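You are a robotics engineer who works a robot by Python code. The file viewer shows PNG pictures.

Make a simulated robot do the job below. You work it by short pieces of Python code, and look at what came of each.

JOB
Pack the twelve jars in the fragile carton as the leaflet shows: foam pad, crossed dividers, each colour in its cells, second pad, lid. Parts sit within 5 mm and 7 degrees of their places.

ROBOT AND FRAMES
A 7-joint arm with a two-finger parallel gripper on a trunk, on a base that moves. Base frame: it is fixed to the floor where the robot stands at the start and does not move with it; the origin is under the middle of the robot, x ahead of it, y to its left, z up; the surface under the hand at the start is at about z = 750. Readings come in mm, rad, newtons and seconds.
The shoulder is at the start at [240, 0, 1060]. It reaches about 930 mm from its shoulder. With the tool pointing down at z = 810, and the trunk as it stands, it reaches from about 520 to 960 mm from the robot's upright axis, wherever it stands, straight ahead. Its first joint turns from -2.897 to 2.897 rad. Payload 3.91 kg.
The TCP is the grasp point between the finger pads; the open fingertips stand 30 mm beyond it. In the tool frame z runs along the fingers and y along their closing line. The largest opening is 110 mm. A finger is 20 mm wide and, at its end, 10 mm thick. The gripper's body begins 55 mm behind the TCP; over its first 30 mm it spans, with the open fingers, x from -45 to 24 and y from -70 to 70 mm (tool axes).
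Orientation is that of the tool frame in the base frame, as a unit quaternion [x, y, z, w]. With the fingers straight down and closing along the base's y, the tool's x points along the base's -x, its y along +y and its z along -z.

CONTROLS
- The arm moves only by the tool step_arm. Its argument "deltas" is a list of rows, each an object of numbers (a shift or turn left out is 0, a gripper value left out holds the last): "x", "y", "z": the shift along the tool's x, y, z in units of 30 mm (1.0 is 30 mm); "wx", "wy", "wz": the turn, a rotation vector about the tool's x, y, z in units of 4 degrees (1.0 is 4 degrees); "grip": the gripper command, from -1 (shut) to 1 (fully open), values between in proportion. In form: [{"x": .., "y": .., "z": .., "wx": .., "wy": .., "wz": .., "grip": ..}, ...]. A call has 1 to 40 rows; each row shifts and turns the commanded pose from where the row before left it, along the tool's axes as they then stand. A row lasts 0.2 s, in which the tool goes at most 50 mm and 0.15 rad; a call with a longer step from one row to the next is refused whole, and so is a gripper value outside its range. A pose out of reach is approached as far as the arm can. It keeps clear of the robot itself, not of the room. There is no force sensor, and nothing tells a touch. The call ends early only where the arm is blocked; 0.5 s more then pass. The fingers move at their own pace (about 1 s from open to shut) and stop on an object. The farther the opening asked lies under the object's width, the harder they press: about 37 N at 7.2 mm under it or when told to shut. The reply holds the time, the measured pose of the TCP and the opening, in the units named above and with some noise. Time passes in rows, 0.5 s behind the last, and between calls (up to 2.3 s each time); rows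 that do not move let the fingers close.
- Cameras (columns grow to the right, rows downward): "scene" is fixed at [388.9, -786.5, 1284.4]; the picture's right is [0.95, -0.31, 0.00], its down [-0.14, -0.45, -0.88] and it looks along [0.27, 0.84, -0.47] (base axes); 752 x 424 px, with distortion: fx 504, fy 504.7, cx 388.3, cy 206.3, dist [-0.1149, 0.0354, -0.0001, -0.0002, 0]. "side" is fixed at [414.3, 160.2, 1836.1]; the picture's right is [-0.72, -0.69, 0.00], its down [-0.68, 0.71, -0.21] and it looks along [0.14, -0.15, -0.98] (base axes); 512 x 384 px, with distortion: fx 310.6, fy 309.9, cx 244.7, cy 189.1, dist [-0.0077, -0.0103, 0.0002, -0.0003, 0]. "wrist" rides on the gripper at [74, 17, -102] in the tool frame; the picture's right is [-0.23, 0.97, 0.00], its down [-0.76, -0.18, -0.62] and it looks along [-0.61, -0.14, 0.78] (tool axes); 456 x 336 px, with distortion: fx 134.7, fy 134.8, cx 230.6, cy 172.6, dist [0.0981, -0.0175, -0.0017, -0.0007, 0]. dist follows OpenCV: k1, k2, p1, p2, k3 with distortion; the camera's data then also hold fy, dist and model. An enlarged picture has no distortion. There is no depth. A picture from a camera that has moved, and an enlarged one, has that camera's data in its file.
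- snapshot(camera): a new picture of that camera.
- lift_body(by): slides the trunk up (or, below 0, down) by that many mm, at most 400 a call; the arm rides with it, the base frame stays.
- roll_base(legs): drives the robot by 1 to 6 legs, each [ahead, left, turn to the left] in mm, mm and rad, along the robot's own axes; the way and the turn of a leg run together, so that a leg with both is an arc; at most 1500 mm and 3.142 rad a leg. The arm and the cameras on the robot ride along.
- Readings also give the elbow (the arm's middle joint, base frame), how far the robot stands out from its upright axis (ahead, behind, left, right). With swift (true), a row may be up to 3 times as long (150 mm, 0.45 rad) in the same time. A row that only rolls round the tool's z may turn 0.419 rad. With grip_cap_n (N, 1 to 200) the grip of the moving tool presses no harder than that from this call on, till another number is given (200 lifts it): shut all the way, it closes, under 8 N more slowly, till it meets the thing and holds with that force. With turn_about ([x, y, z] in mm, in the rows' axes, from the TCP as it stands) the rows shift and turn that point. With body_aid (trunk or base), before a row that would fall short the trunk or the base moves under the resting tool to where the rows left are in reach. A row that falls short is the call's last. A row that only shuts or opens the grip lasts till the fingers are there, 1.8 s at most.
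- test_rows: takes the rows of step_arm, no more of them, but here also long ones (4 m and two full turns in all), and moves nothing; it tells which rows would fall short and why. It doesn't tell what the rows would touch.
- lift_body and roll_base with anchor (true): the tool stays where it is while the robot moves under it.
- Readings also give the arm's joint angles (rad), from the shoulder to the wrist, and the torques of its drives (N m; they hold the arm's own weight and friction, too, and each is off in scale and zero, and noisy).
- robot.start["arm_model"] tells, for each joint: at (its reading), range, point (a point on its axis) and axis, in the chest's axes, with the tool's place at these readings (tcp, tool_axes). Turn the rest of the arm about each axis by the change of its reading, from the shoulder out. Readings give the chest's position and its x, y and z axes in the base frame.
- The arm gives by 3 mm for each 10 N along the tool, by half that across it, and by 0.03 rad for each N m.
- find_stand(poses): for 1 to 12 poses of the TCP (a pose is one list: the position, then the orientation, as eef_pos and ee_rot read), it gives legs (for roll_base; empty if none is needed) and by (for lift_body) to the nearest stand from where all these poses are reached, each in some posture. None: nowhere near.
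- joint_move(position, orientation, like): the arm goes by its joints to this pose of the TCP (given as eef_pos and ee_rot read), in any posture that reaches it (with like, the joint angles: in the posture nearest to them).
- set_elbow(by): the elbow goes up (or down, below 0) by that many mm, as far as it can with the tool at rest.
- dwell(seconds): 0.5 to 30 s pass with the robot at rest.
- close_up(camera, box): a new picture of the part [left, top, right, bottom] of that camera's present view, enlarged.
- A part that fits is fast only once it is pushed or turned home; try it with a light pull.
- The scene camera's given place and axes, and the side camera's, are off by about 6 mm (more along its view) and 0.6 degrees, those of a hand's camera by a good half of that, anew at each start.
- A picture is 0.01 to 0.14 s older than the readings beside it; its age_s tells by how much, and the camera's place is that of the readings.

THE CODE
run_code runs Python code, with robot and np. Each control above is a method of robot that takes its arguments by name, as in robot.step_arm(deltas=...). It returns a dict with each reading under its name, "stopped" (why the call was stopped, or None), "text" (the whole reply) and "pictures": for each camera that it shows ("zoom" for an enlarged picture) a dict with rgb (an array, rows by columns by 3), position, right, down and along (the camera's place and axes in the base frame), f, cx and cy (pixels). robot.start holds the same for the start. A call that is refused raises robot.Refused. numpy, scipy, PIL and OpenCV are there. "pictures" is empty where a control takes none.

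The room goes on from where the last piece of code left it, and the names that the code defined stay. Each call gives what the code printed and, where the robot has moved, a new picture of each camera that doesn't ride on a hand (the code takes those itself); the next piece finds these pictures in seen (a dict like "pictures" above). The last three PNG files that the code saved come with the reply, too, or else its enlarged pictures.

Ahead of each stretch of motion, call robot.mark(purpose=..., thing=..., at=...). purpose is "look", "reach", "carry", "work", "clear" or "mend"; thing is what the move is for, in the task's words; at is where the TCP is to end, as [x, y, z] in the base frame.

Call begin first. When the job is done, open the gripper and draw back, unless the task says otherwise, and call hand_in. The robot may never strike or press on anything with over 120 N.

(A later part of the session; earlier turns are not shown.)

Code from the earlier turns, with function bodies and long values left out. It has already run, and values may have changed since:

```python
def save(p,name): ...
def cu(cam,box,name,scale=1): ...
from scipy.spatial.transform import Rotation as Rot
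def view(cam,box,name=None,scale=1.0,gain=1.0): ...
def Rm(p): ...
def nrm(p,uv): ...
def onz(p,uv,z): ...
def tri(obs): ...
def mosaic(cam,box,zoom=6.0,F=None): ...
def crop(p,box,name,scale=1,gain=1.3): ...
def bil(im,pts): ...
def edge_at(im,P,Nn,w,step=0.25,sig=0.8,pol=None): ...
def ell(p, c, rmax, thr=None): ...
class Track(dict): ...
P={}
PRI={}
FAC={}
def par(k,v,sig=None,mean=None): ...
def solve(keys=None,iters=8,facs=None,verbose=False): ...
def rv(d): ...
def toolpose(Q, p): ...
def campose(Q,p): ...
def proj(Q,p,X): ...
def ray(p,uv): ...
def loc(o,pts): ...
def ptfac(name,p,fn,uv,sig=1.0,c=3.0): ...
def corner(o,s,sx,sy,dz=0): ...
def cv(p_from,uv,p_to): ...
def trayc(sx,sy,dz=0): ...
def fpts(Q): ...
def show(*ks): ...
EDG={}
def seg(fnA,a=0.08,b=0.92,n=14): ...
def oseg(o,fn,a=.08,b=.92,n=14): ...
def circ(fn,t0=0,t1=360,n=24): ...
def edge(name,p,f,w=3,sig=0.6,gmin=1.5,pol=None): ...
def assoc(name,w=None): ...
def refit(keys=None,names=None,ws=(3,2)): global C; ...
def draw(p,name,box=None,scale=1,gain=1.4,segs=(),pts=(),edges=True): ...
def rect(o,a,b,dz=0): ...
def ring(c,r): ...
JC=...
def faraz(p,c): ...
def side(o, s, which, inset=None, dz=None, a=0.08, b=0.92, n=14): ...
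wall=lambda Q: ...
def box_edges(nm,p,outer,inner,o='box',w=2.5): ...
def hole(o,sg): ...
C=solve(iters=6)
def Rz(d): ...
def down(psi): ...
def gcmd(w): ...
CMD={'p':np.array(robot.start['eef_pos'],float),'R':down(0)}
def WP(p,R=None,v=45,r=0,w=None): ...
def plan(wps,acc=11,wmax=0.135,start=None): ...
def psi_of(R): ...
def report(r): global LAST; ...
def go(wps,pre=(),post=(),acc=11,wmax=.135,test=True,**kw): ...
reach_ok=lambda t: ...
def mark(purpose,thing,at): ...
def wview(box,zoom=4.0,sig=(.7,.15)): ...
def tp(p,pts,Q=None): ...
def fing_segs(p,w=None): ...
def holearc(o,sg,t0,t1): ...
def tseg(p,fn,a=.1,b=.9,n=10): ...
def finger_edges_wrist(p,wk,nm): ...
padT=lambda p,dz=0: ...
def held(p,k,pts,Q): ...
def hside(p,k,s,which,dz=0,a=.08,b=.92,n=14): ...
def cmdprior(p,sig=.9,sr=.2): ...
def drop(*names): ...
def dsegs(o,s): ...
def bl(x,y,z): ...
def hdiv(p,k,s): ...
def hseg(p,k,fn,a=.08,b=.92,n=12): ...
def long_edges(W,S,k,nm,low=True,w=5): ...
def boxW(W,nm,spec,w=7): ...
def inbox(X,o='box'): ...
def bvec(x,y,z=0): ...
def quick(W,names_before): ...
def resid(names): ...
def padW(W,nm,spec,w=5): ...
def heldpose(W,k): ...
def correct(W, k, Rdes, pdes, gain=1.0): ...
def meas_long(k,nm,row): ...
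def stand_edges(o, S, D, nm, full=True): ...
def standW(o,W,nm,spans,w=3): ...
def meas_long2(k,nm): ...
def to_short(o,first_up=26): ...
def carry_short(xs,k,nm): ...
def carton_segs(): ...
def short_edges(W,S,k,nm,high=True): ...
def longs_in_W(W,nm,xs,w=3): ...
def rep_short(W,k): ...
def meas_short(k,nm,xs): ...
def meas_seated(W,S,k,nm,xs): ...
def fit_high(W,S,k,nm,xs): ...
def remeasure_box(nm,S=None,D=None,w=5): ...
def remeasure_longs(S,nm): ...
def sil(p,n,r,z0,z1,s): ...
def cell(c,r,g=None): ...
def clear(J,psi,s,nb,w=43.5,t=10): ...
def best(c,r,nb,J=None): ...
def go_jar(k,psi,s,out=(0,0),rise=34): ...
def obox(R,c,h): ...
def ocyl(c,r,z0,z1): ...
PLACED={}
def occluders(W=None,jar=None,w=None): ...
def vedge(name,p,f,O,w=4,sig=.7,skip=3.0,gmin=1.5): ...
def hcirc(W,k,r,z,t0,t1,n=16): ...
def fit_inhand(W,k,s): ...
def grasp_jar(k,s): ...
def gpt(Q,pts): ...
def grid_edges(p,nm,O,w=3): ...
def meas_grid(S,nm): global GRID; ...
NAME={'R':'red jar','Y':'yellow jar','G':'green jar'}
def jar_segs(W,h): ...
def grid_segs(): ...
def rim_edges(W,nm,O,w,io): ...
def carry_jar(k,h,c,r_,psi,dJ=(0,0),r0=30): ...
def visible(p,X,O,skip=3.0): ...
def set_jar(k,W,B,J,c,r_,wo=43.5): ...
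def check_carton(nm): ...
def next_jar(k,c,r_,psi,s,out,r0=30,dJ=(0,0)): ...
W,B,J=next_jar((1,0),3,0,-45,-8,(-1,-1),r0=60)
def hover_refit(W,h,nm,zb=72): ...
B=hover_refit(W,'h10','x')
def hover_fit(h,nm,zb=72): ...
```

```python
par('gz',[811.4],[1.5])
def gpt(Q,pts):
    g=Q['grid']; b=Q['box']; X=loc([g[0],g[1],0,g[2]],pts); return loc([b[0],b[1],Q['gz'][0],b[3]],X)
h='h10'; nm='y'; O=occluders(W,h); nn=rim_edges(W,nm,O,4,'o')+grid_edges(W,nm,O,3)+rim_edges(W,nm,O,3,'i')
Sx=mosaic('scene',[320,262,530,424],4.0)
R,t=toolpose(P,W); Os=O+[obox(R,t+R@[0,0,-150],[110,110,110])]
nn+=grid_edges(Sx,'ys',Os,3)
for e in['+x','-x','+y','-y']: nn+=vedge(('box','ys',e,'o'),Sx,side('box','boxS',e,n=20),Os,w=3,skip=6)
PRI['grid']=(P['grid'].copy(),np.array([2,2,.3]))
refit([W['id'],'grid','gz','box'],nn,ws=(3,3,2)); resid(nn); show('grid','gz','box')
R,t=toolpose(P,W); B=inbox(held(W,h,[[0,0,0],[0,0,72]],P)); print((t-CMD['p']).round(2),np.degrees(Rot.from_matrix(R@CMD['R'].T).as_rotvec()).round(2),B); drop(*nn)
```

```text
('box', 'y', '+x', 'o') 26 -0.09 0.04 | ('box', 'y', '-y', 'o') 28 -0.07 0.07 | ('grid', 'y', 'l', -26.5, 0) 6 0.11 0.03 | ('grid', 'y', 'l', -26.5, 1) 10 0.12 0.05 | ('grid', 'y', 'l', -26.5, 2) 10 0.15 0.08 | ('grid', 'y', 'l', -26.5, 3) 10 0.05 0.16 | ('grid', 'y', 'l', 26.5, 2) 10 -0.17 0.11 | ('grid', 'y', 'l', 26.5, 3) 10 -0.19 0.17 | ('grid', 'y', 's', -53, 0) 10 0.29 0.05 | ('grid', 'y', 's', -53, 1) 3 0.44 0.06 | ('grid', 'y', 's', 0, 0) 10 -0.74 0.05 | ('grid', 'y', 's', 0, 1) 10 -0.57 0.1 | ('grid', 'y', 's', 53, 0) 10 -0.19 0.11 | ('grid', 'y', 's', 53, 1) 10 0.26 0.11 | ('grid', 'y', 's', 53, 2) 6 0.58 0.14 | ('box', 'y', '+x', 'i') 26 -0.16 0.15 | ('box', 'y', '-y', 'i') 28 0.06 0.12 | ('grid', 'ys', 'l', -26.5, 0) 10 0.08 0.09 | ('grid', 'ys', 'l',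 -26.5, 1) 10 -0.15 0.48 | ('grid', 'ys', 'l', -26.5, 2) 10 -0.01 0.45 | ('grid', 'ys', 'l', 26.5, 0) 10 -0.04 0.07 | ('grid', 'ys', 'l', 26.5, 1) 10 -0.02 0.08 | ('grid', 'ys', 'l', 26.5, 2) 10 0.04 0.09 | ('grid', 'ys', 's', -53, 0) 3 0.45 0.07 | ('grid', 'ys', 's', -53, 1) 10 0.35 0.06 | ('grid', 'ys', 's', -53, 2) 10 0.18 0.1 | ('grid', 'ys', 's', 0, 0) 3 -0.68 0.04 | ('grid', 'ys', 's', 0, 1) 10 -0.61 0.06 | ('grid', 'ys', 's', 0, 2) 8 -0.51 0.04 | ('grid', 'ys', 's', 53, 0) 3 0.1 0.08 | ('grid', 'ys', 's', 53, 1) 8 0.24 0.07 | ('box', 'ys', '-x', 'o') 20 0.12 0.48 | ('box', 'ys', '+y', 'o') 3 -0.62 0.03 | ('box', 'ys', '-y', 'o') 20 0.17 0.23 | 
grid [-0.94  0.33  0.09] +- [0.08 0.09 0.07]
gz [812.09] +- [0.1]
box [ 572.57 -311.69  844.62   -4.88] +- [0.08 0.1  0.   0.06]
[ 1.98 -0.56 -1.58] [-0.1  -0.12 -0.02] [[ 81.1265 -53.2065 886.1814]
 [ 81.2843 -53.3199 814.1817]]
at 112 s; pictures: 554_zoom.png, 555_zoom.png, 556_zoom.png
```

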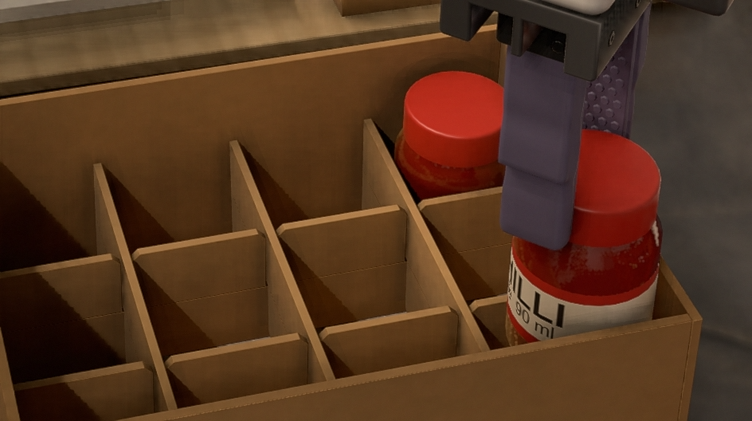

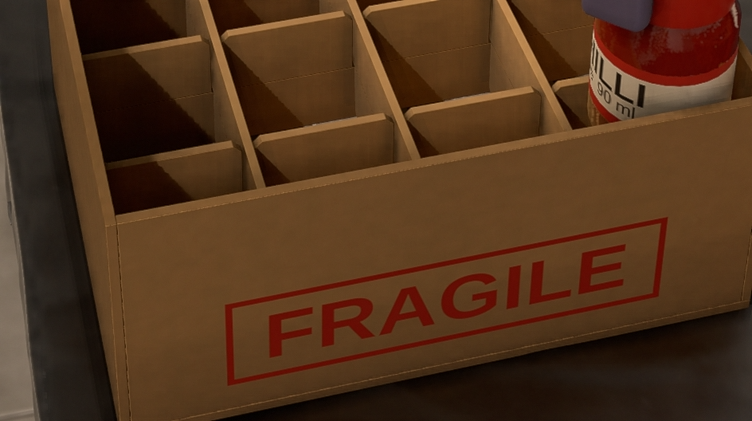

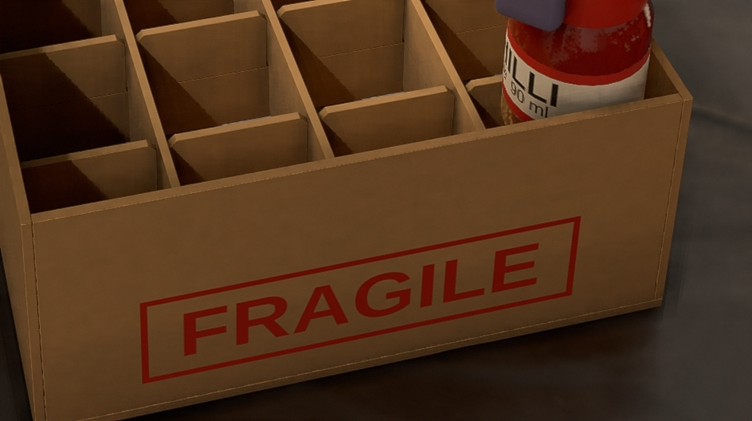

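```python
GRID=P['grid'][:2].copy(); PRI['gz']=(P['gz'].copy(),np.array([.01]))
ZP=761.9
def set_jar(k,W,B,J,c,r_,wo=43.2):
    R,t=toolpose(P,W); err=t-CMD['p']; exp=(np.array([0.3,-0.2,0])-err); exp[2]=0
    d=bvec(*(J-B[1,:2]))-0.55*exp; p0=CMD['p'].copy(); T=p0+d+[0,0,ZP+0.1-B[1,2]]
    print('corr',d.round(2)); mark('carry',NAME[JC[k]],T)
    go([WP(p0+0.7*d+[0,0,-5],v=6),WP(p0+d+[0,0,-20],v=13),WP(T+[0,0,7],v=15),WP(T,v=5)],post=[{},{'grip':gcmd(wo)}])
    PLACED[c,r_]=J.copy()
    u=proj(P,dict(robot.start['pictures']['scene'],cam='scene'),bl(*J,830))[0]
    view('wrist',[150,80,310,200],'a.png',2.2,1.4); view('scene',[u[0]-62,min(u[1]-42,350),u[0]+62,min(u[1]+30,422)],'b.png',1.5,1.6)
def check_carton(nm):
    S=mosaic('scene',[320,262,530,424],4.0); old=P['box'].copy(); O=occluders(); nn=[]
    for e in['+x','-x','+y','-y']: nn+=vedge(('box',nm,e,'o'),S,side('box','boxS',e,n=20),[],w=4)
    edge(('box',nm,'bot'),S,side('box','boxS','-y',dz=lambda Q:Q['boxS'][2],a=.25),w=4); nn.append(('box',nm,'bot'))
    C.update(solve(['box']))
    for e in['+x','-x','+y','-y']: edge(('box',nm,e,'i'),S,side('box','boxS',e,wall),w=1.5); nn.append(('box',nm,e,'i'))
    refit(['box'],nn,ws=(1.5,)); drop(*nn); print('box',P['box'].round(2),'moved',(P['box']-old).round(2))
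    drop(*meas_grid(S,nm))
    for key,xy in PLACED.items():
        n='pj%d%d'%key; par(n,[*bl(*xy,ZP+72)],[3,3,.01]); a=faraz(S,P[n]); 
        edge(n,S,circ(lambda Q,n=n:(Q[n],20.0),a-88,a+92,20),w=7,sig=.8); refit([n],[n],ws=(7,3,2)); r_=FAC[n]['fn'](P)
        PLACED[key]=inbox(P[n])[0,:2]; print(key,'off',(PLACED[key]-cell(*key)).round(1),'res',np.median(np.abs(r_)).round(2),end=' | '); drop(n)
    print()
    draw(S,'c.png',scale=1.3,gain=1.6,segs=[ring(bl(*xy,ZP+72),20) for xy in PLACED.values()]); return S
set_jar((1,0),W,B,cell(3,0)+[-1.0,1.0],3,0)
```

```text
corr [-1.92  1.23  0.  ]
8 rows
t 114.2 pos [641.0, -364.5, 855.8] err [ 1.2 -0.9  1.1] rot err [ 0.06 -0.15  0.17] w 42.8 stopped None
  q [1.564, 1.567, -1.573, 1.648, -1.573, 1.566, -2.19] tau [-0.07, 16.83, 8.91, 0.52, -0.1, -0.1, 0.02] elbow [276.1, -360.3, 1061.5] chest [140.3, -0.3, 1061.1]
at 114 s; pictures: scene, side, a.png, b.png
```

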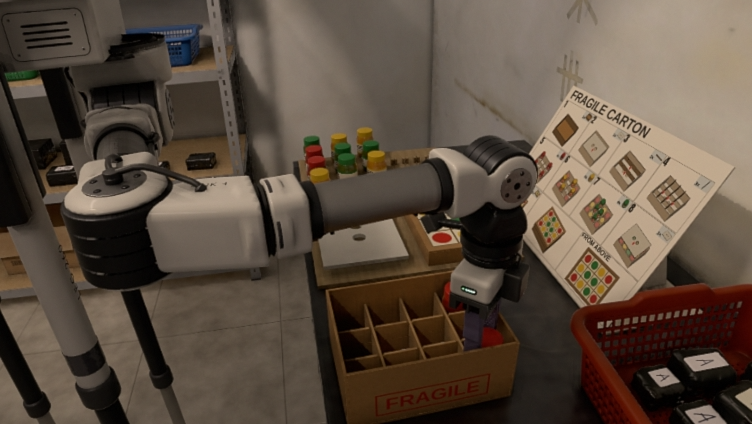

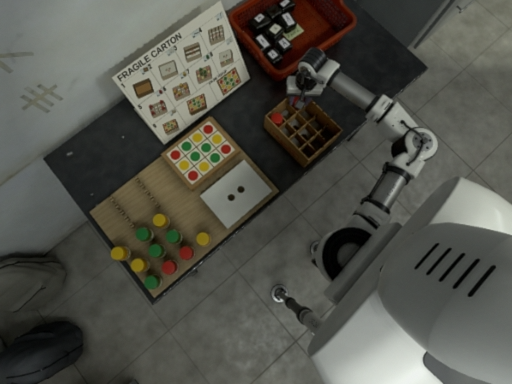

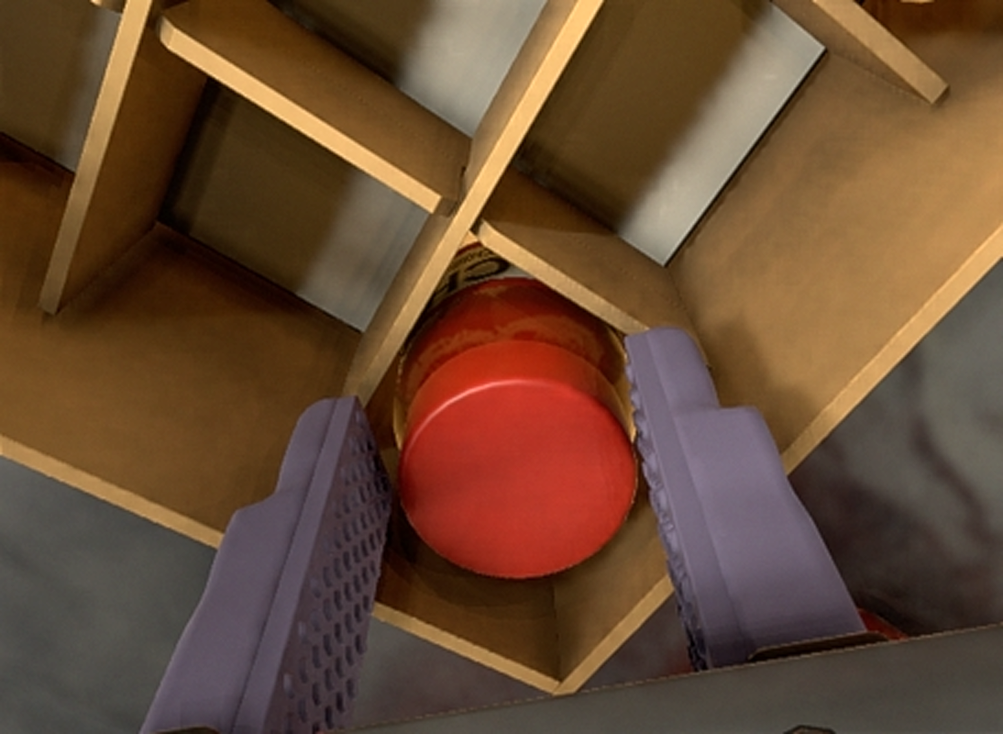

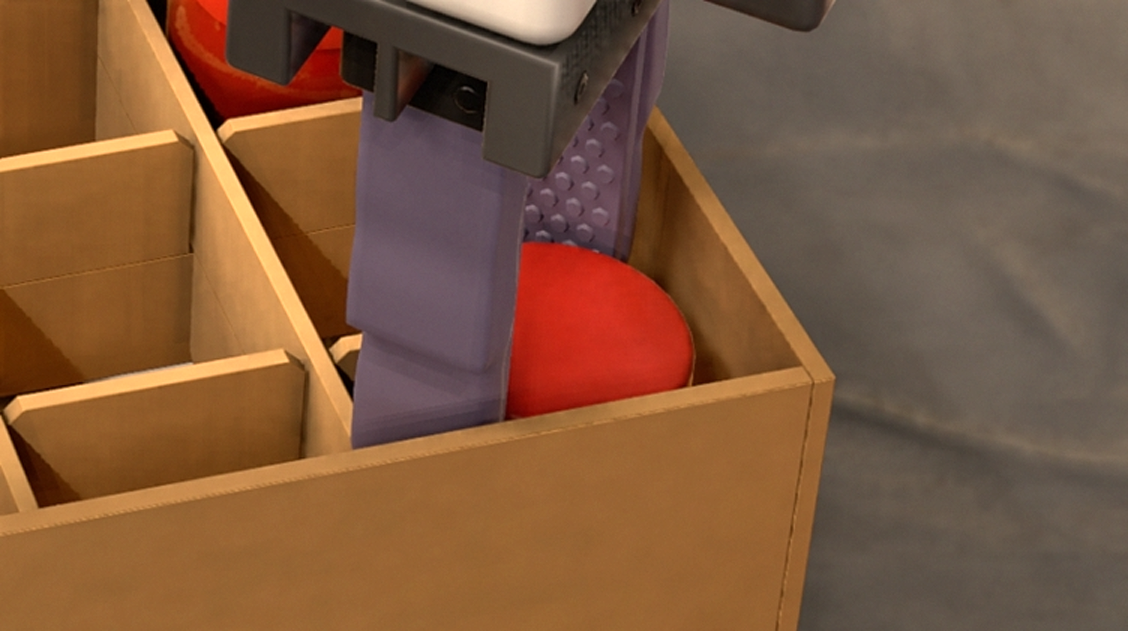

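```python
ZG=830.3+30-8.0
def next_jar(k,c,r_,psi,s,out,r0=28,dJ=(0,0)):
    mark('clear','jar',CMD['p']+[0,0,60])
    go_jar(k,psi,s,out); check_carton('c%d%d'%k)
    h,W=grasp_jar(k,s); assert abs(P[h][0]-s)<2.2 and abs(P[h][2]-22)<2.5
    return carry_jar(k,h,c,r_,psi,dJ,r0)
W,B,J=next_jar((0,1),0,0,-136,-8.5,(-1,1),dJ=(0.3,0.3))
```

```text
23 rows
t 119.2 pos [561.2, 284.8, 851.4] err [ 0.2 -0.4 -0.9] rot err [-0.12  0.32  0.28] w 53.1 stopped None
  q [0.283, 1.834, -1.747, 2.063, -1.41, 1.295, 1.047] tau [-0.5, 13.72, 7.73, -1.09, -0.16, -0.15, 0.03] elbow [584.1, -64.6, 1147.9] chest [140.3, -0.3, 1061.1]
box [ 572.66 -311.6   844.62   -4.86] moved [ 0.09  0.09 -0.    0.01]
grid [-0.98  0.21  0.06] 16
(3, 2) off [-1.  -1.5] res 0.28 | (3, 0) off [-0.8 -0.5] res 0.21 | 
1 rows
t 120.4 pos [561.0, 284.8, 851.2] err [ 0.  -0.4 -1.1] rot err [-0.08  0.22  0.28] w 39.9 stopped None
  q [0.283, 1.834, -1.749, 2.065, -1.41, 1.295, 1.049] tau [-0.33, 14.76, 8.07, -1.46, -0.09, 0.0, 0.04] elbow [584.1, -64.6, 1147.9] chest [140.3, -0.3, 1061.1]
('h01', 'far') 22 0.1 0.58 | ('h01', 'near') 14 -0.01 0.27 | 
in hand [-7.99  0.06 20.82]
25 rows
t 125.7 pos [495.5, -352.9, 909.3] err [ 1.1 -0.3  1.2] rot err [-0.08  0.22  0.38] w 39.9 stopped None
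  q [1.963, 1.639, -1.471, 2.033, -1.464, 1.634, -0.611] tau [-0.44, 14.9, 9.24, -0.54, -0.08, -0.06, 0.06] elbow [134.6, -342.7, 1089.7] chest [140.0, 0.3, 1060.5]
('box', 'hv01', '-x', 'o') 24 0.1 0.43 | ('box', 'hv01', '+y', 'o') 12 -0.08 0.23 | ('box', 'hv01', '-y', 'o') 21 0.19 0.05 | ('box', 'hv01', '-x', 'i') 24 -0.28 0.07 | ('box', 'hv01', '+y', 'i') 12 0.33 0.12 | ('box', 'hv01', '-y', 'i') 21 0.31 0.05 | 
edges 245 median 0.23 track [ 1.12 -0.13  0.49] [-0.14  0.46  0.14] in hand [-7.9   0.06 20.79]
top [-79.18 -53.1  887.89] bottom [-79.74 -53.33 815.89]
cell [-79.99 -52.89]
at 126 s; pictures: scene, side, c.png, a.png, b.png
```

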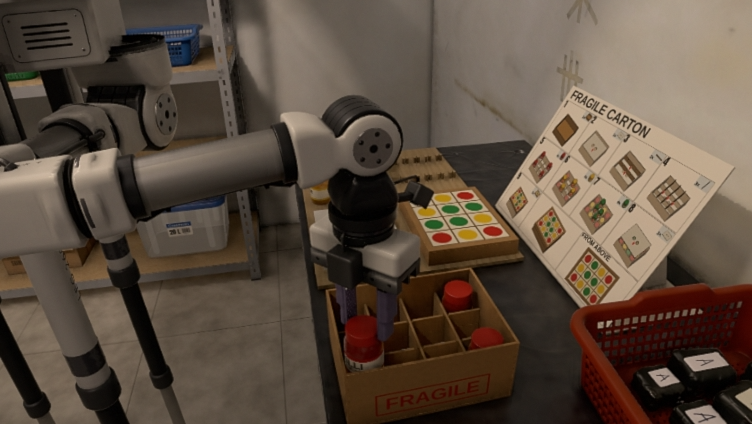

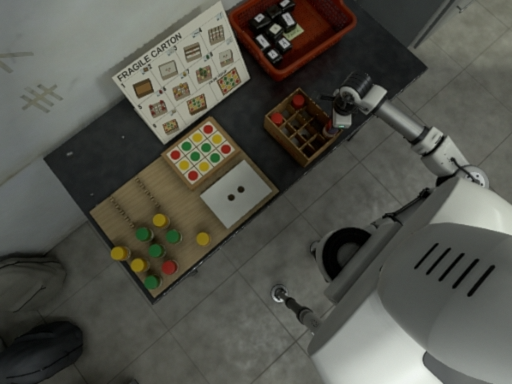

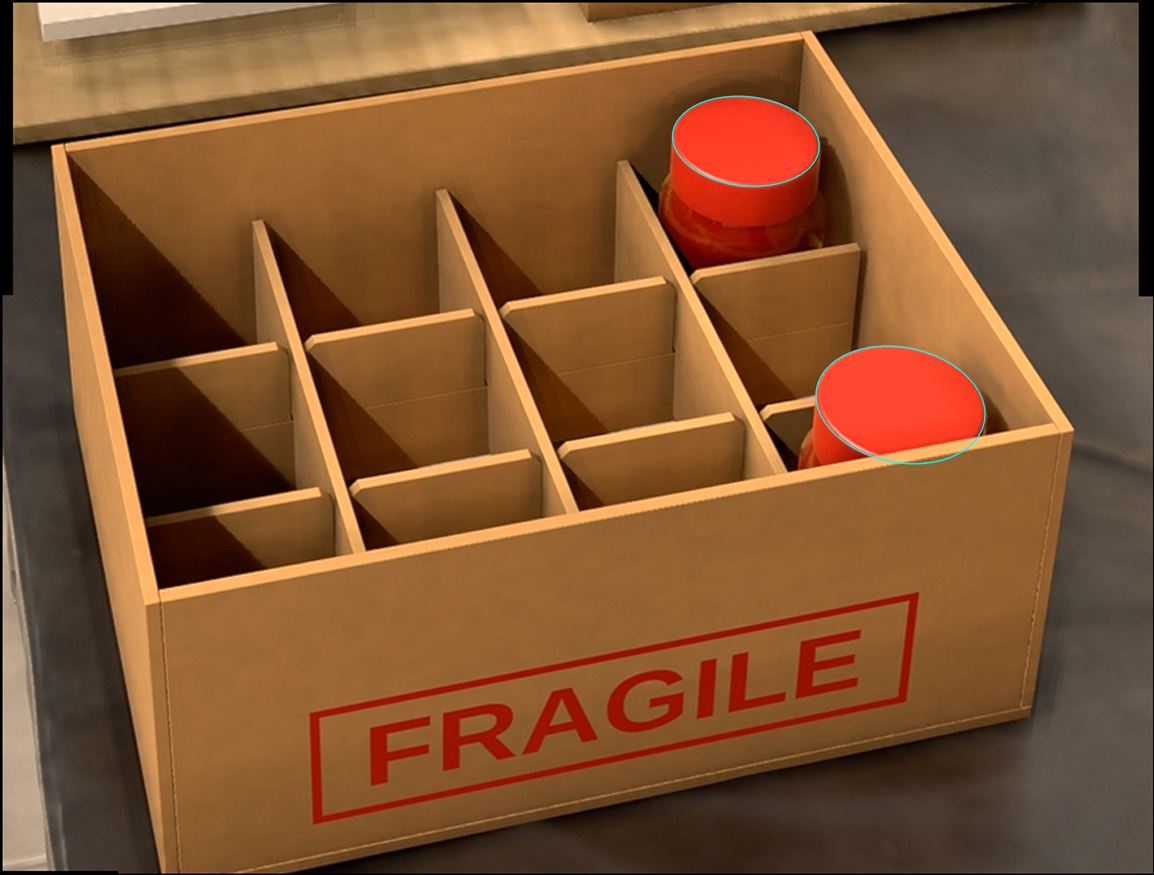

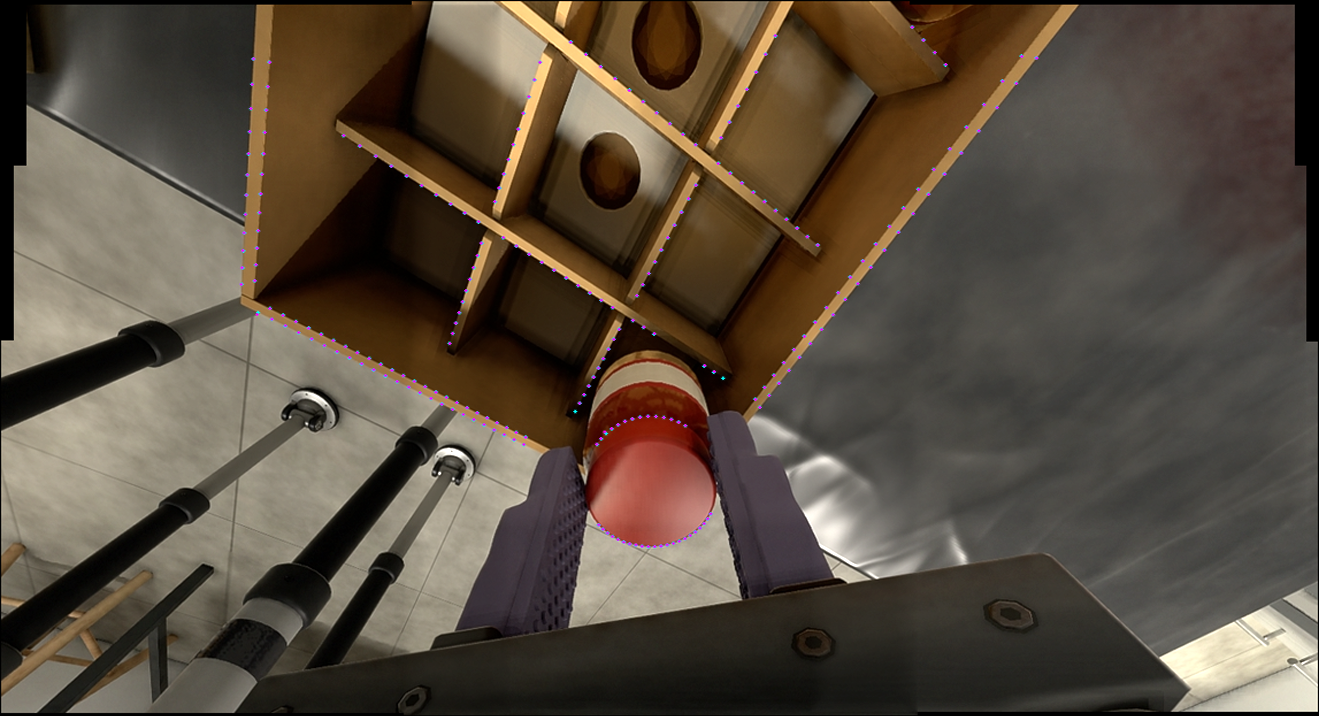

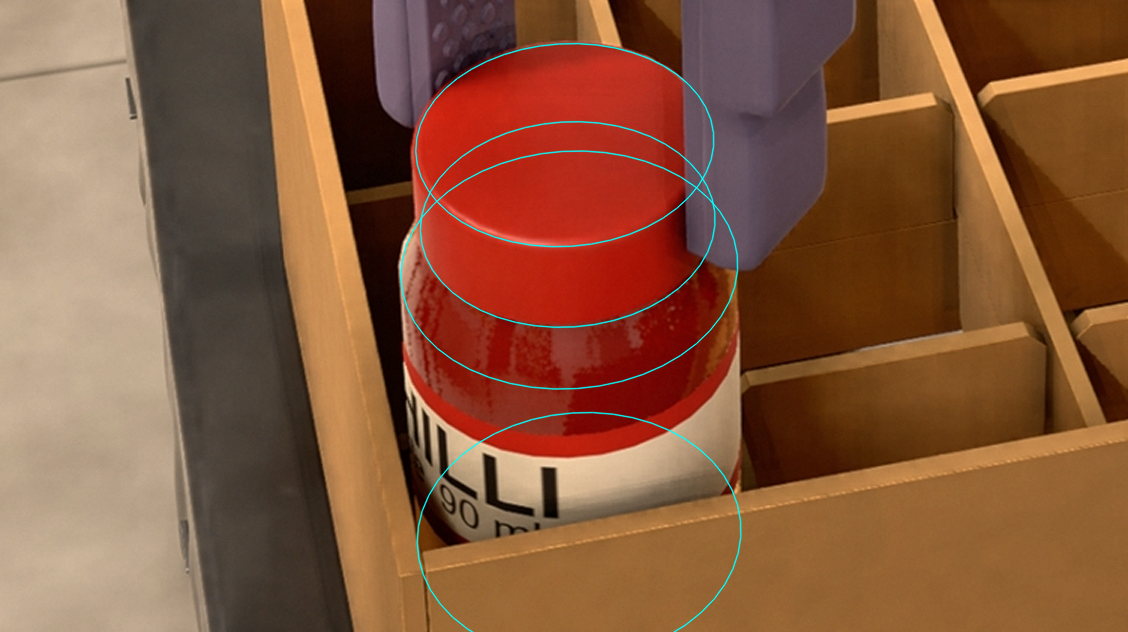

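```python
set_jar((0,1),W,B,J,0,0)
```

```text
corr [0.24 0.49 0.  ]
9 rows
t 128.8 pos [496.6, -351.8, 855.0] err [2.  0.3 0.8] rot err [-0.08  0.22  0.38] w 46.2 stopped None
  q [1.963, 1.578, -1.578, 2.046, -1.569, 1.566, -0.606] tau [-0.07, 14.4, 8.51, 0.07, -0.06, -0.07, 0.01] elbow [136.9, -344.9, 1060.9] chest [140.0, 0.3, 1060.5]
at 129 s; pictures: scene, side, a.png, b.png
```

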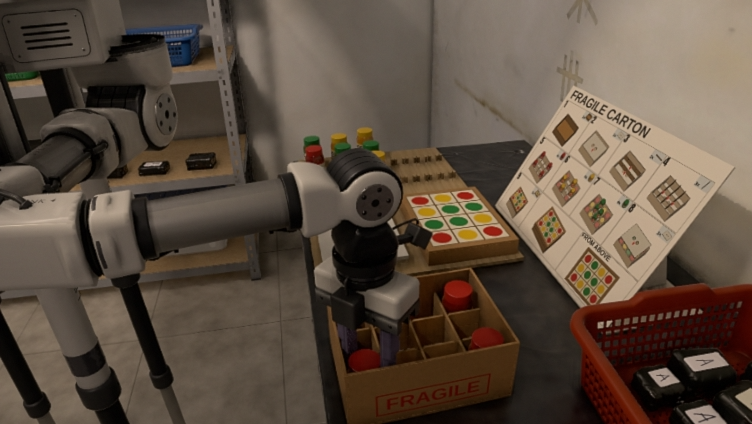

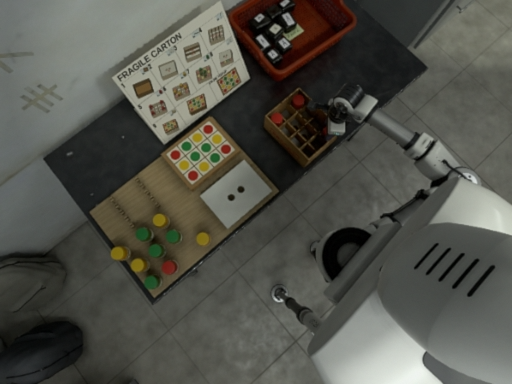

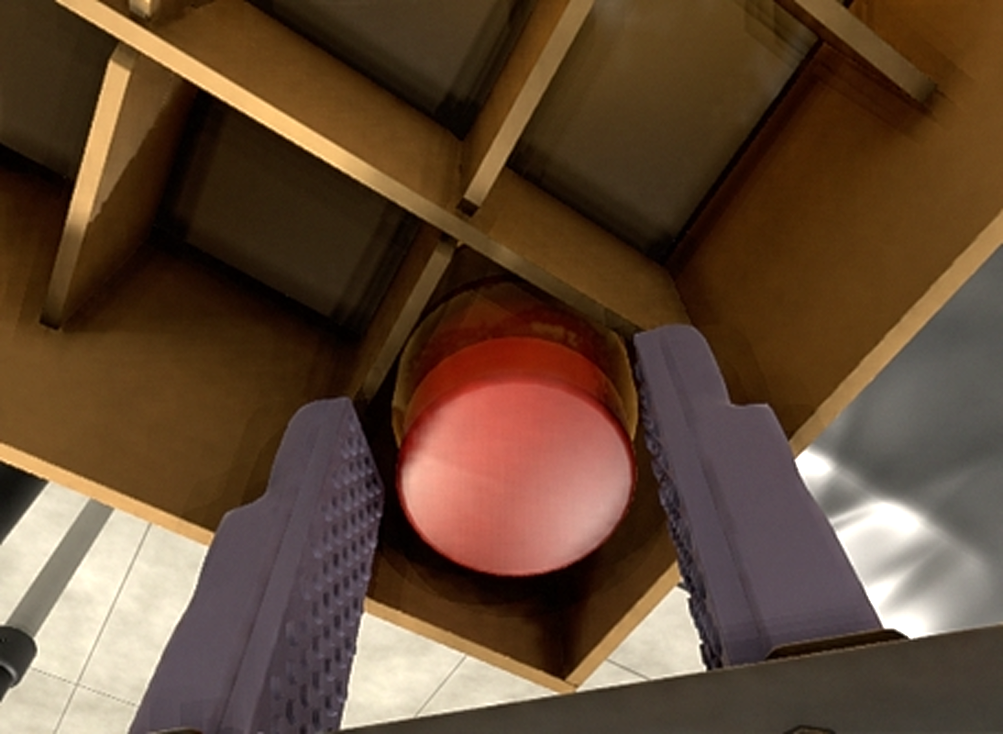

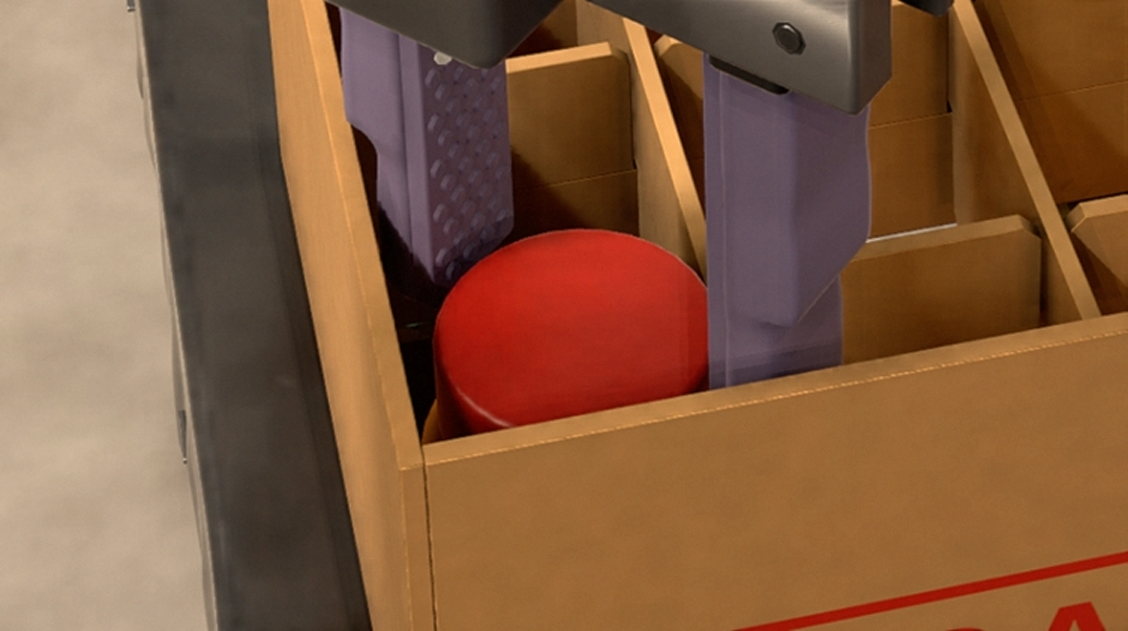

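```python
W,B,J=next_jar((0,2),0,2,-45,8.3,(1,1),dJ=(0.3,-0.3))
```

```text
24 rows
t 133.9 pos [568.3, 343.4, 852.1] err [ 1.3  0.3 -0.2] rot err [-0.06  0.15  0.17] w 53.2 stopped None
  q [0.138, 1.677, -1.656, 1.902, -1.494, 1.457, -0.517] tau [-0.33, 15.71, 9.19, -0.3, -0.12, -0.16, 0.05] elbow [600.4, -12.3, 1094.7] chest [140.4, 1.3, 1058.7]
box [ 572.79 -311.96  844.62   -4.7 ] moved [ 0.13 -0.36  0.    0.16]
grid [-1.04  0.17  0.07] 15
(3, 2) off [-1.  -1.5] res 0.3 | (3, 0) off [-0.8 -0.4] res 0.2 | (0, 0) off [ 0.9 -0.1] res 0.1 | 
1 rows
t 135.1 pos [569.2, 344.1, 852.4] err [2.2 1.  0.1] rot err [-0.06  0.15  0.17] w 40.1 stopped None
  q [0.14, 1.677, -1.655, 1.902, -1.492, 1.457, -0.518] tau [-0.06, 15.72, 8.74, -0.33, -0.1, -0.12, 0.02] elbow [599.9, -16.1, 1096.3] chest [140.4, 1.3, 1058.7]
('h02', 'far') 22 0.01 0.2 | ('h02', 'near') 14 -0.01 0.26 | 
in hand [ 9.18 -0.06 20.72]
24 rows
t 140.2 pos [503.3, -259.2, 908.0] err [ 0.3  0.4 -0. ] rot err [ 0.   0.  -0.1] w 39.8 stopped None
  q [1.902, 1.611, -1.426, 2.251, -1.449, 1.658, -1.916] tau [0.06, 13.31, 8.4, -0.63, -0.02, -0.06, 0.04] elbow [157.4, -352.3, 1078.2] chest [139.6, -0.4, 1057.9]
('box', 'hv02', '-x', 'o') 40 -0.73 0.37 | ('box', 'hv02', '+y', 'o') 36 0.15 0.15 | ('box', 'hv02', '-x', 'i') 40 0.41 0.07 | ('box', 'hv02', '+y', 'i') 37 0.11 0.12 | 
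edges 216 median 0.27 track [1.65 1.4  0.73] [-0.18 -0.08 -0.07] in hand [ 9.08 -0.08 20.5 ]
top [-78.72  54.32 888.22] bottom [-78.6   54.1  816.22]
cell [-80.02  53.09]
at 140 s; pictures: scene, side, c.png, a.png, b.png
```

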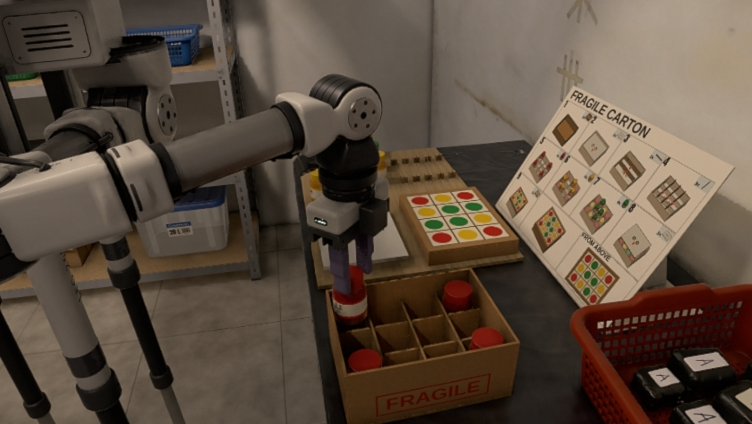

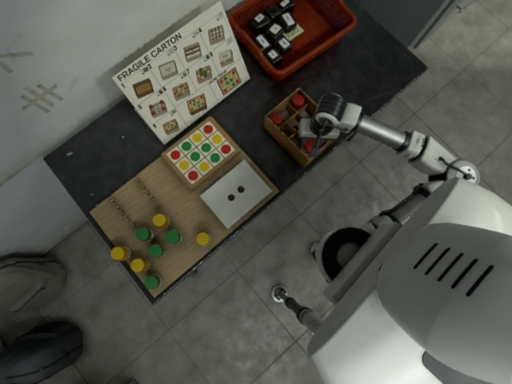

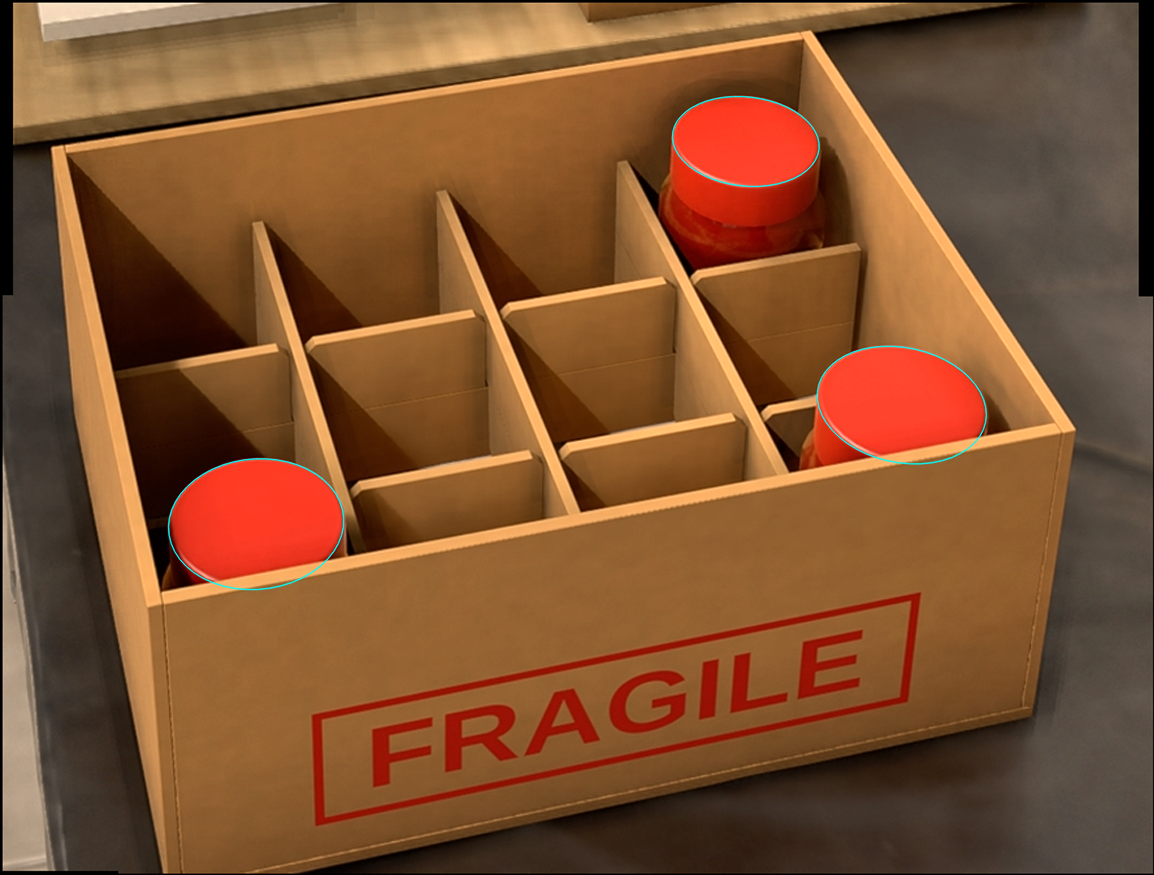

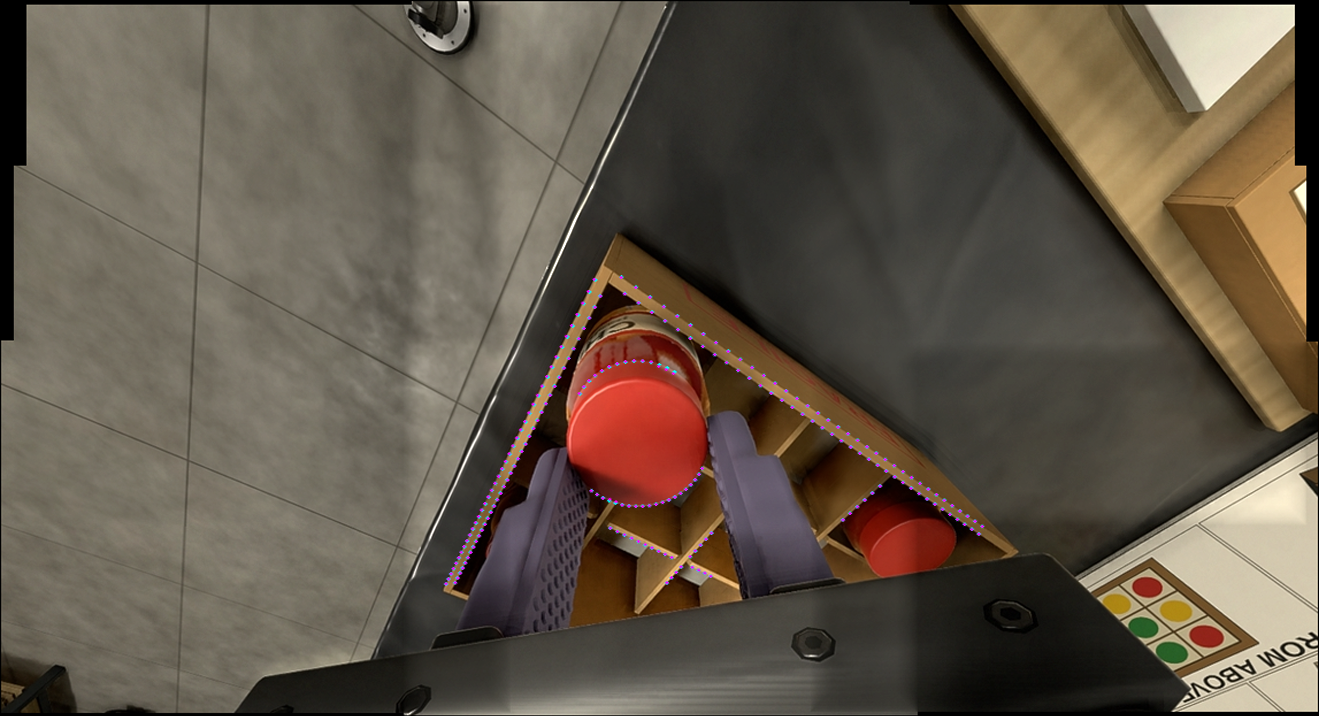

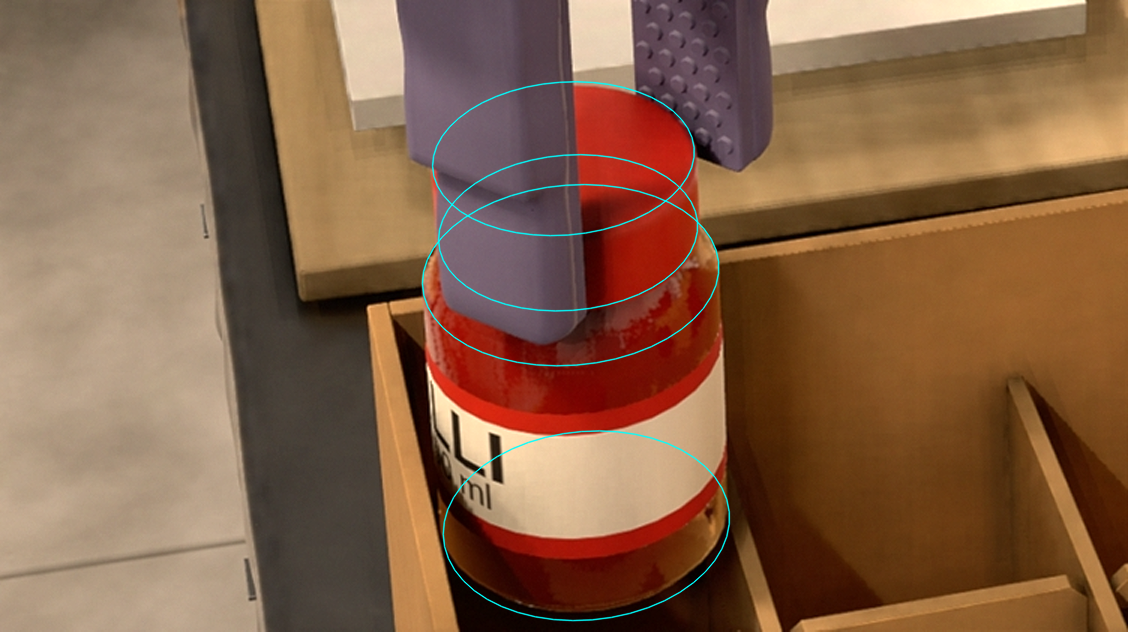

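```python
set_jar((0,2),W,B,J,0,2,wo=44.5)
```

```text
corr [-0.75 -0.01  0.  ]
9 rows
t 143.3 pos [504.9, -258.0, 853.2] err [ 2.6  1.6 -0.6] rot err [ 0.15  0.06 -0.1 ] w 44.7 stopped None
  q [1.908, 1.55, -1.56, 2.264, -1.58, 1.592, -1.918] tau [-0.18, 12.99, 7.95, 0.09, 0.0, -0.05, 0.01] elbow [153.9, -350.9, 1053.9] chest [139.5, -0.4, 1057.9]
at 143 s; pictures: scene, side, a.png, b.png
```

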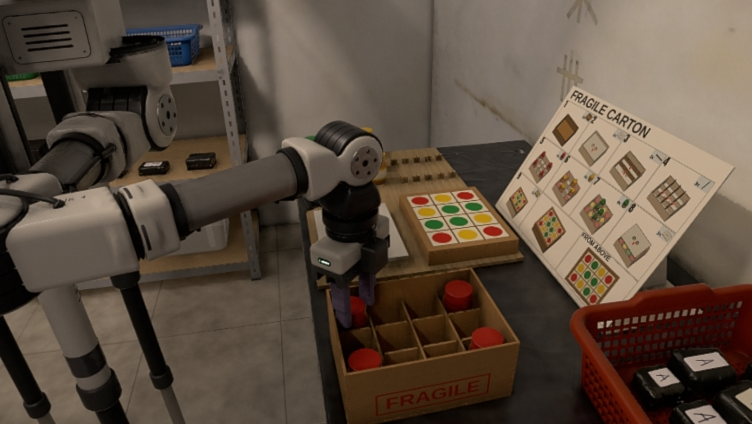

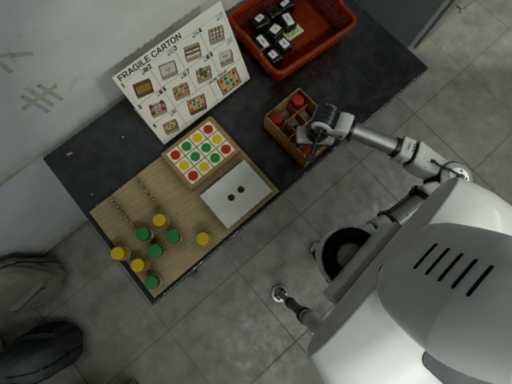

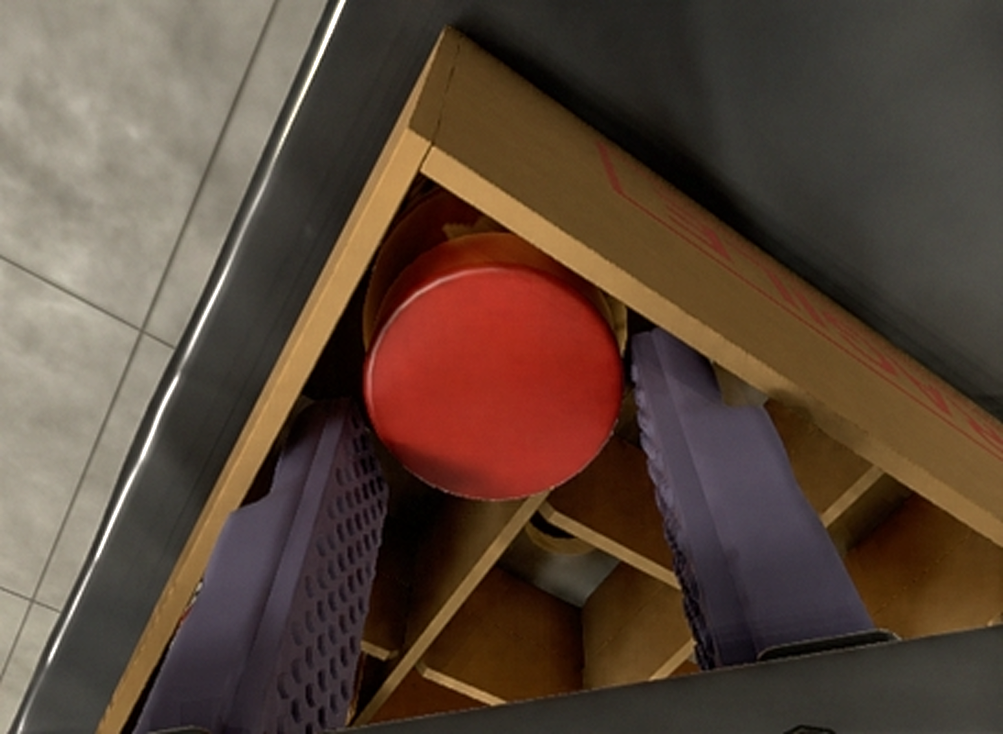

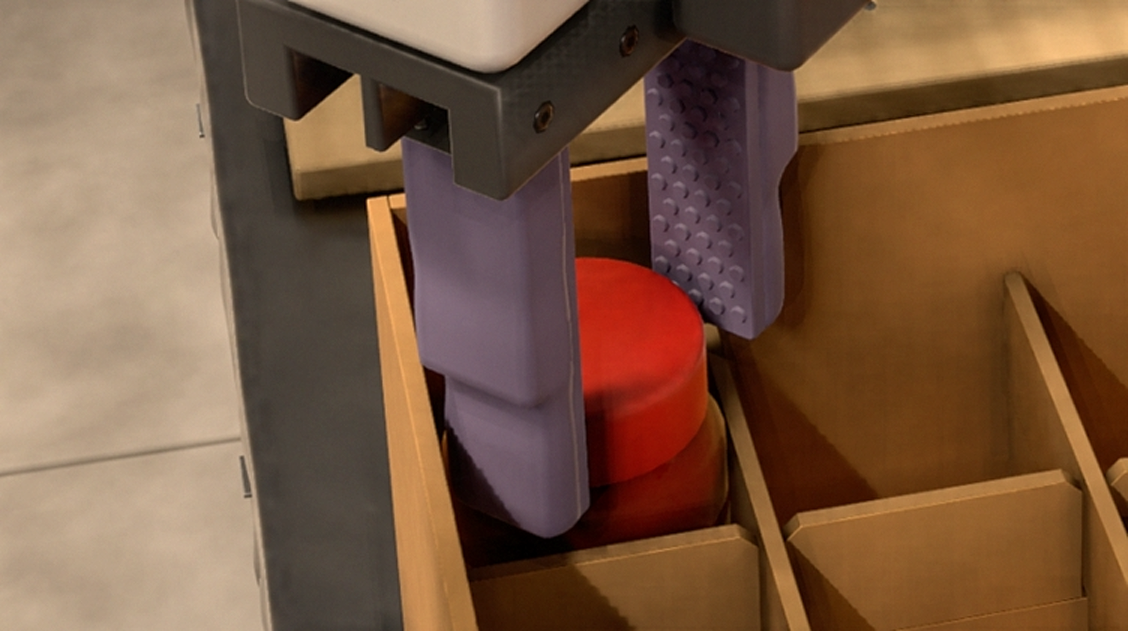

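```python
CMD['p']=CMD['p']+[1.0,0.3,0]
def set_jar(k,W,B,J,c,r_,wo=44.5):
    R,t=toolpose(P,W); err=t-CMD['p']; exp=(np.array([0.2,-0.1,0])-err); exp[2]=0
    d=bvec(*(J-B[1,:2]))-0.3*exp; p0=CMD['p'].copy(); T=p0+d+[0,0,ZP+0.1-B[1,2]]
    print('corr',d.round(2)); mark('carry',NAME[JC[k]],T)
    go([WP(p0+0.7*d+[0,0,-5],v=6),WP(p0+d+[0,0,-20],v=13),WP(T+[0,0,11],v=15),WP(T,v=5.5)],post=[{},{'grip':gcmd(wo)}])
    PLACED[c,r_]=J.copy()
    u=proj(P,dict(robot.start['pictures']['scene'],cam='scene'),bl(*J,830))[0]
    view('wrist',[150,80,310,200],'a.png',2.2,1.4); view('scene',[u[0]-62,min(u[1]-42,350),u[0]+62,min(u[1]+30,422)],'b.png',1.5,1.6)
def best(c,r,lo=-178,hi=-8,top=4):
    nb=list(PLACED.values()); J0=cell(c,r); out=[]
    for dx in(-.7,0,.7):
        for dy in(-.7,0,.7):
            J=J0+[dx,dy]
            out+=[(min(clear(J,ps,s,nb,44.5,10.5),4)-0.08*abs(s)-0.002*abs(ps+90)-0.3*np.hypot(dx,dy),ps,float(s),dx,dy) for ps in range(lo,hi,2) for s in np.arange(-8,8.1,1)]
    out.sort(reverse=True); seen_=[]
    for o in out:
        if all(abs(o[1]-q)>15 for q in seen_):
            seen_.append(o[1]); print((c,r),'psi',o[1],'s',o[2],'dJ',o[3:],'clear',round(clear(J0+o[3:],o[1],o[2],nb,44.5,10.5),1))
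            if len(seen_)>=top: break
print(PLACED); best(3,1,-200,-4); best(0,1,-200,-4)
```

```text
{(3, 2): array([78.259 , 51.9219]), (3, 0): array([ 78.4817, -53.6403]), (0, 0): array([-79.459 , -53.3499]), (0, 2): array([-80.0181,  53.0865])}
(3, 1) psi -146 s 3.0 dJ (0, 0.7) clear 1.7
(3, 1) psi -30 s 0.0 dJ (0, -0.7) clear 0.8
(3, 1) psi -46 s -7.0 dJ (-0.7, -0.7) clear 0.9
(3, 1) psi -178 s 0.0 dJ (0, -0.7) clear -0.3
(0, 1) psi -30 s 1.0 dJ (0.7, 0.7) clear 1.3
(0, 1) psi -152 s 0.0 dJ (0, 0) clear 0.5
(0, 1) psi -180 s 0.0 dJ (0, 0) clear 0.2
(0, 1) psi -6 s 0.0 dJ (0, 0) clear -0.1
at 143 s; pictures: none, as the robot has not moved
```

```python
W,B,J=next_jar((0,0),0,1,-30,1.0,(1,-1),r0=60,dJ=(0.6,0.6))
```

```text
19 rows
t 147.7 pos [547.9, 208.9, 852.0] err [-0.2 -0.6 -0.3] rot err [ 0.11 -0.03 -0.1 ] w 52.5 stopped None
  q [0.525, 1.745, -1.66, 2.258, -1.492, 1.389, -0.817] tau [-0.02, 12.66, 7.82, -0.84, -0.08, -0.13, -0.02] elbow [561.0, -144.7, 1122.1] chest [139.5, -0.4, 1057.9]
box [ 573.28 -311.36  844.62   -5.02] moved [ 0.49  0.6  -0.   -0.32]
grid [-1.05  0.15  0.09] 15
(3, 2) off [-1.  -1.4] res 0.27 | (3, 0) off [-0.7 -0.4] res 0.18 | (0, 0) off [ 0.9 -0.2] res 0.07 | (0, 2) off [ 1.2 -0.8] res 0.08 | 
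1 rows
t 148.9 pos [547.9, 209.0, 851.9] err [-0.2 -0.5 -0.4] rot err [ 0.11 -0.03 -0.1 ] w 39.7 stopped None
  q [0.525, 1.745, -1.66, 2.258, -1.492, 1.389, -0.817] tau [-0.42, 13.29, 7.58, -0.86, 0.01, -0.04, 0.0] elbow [561.0, -144.7, 1122.1] chest [139.5, -0.4, 1057.9]
('h00', 'far') 20 0.06 0.34 | ('h00', 'near') 14 0.02 0.19 | 
in hand [ 1.01  0.05 21.04]
22 rows
t 153.7 pos [494.2, -305.8, 909.0] err [-0.3 -1.5  0.7] rot err [ 0.11 -0.03  0.22] w 39.6 stopped None
  q [1.957, 1.597, -1.435, 2.161, -1.47, 1.669, -2.325] tau [-0.16, 13.8, 8.78, -0.63, -0.03, -0.06, 0.02] elbow [136.6, -344.2, 1072.8] chest [139.9, -1.7, 1060.9]
('box', 'hv00', '-x', 'o') 40 -0.18 0.31 | ('box', 'hv00', '+y', 'o') 33 0.12 0.13 | ('box', 'hv00', '-x', 'i') 40 0.18 0.08 | ('box', 'hv00', '+y', 'i') 32 0.09 0.06 | 
edges 238 median 0.13 track [ 0.32 -0.68  0.58] [-0.05 -0.09  0.17] in hand [ 1.01  0.04 20.93]
top [-79.58  -0.02 887.99] bottom [-79.47  -0.07 815.99]
cell [-79.73   0.75]
at 154 s; pictures: scene, side, c.png, a.png, b.png
```

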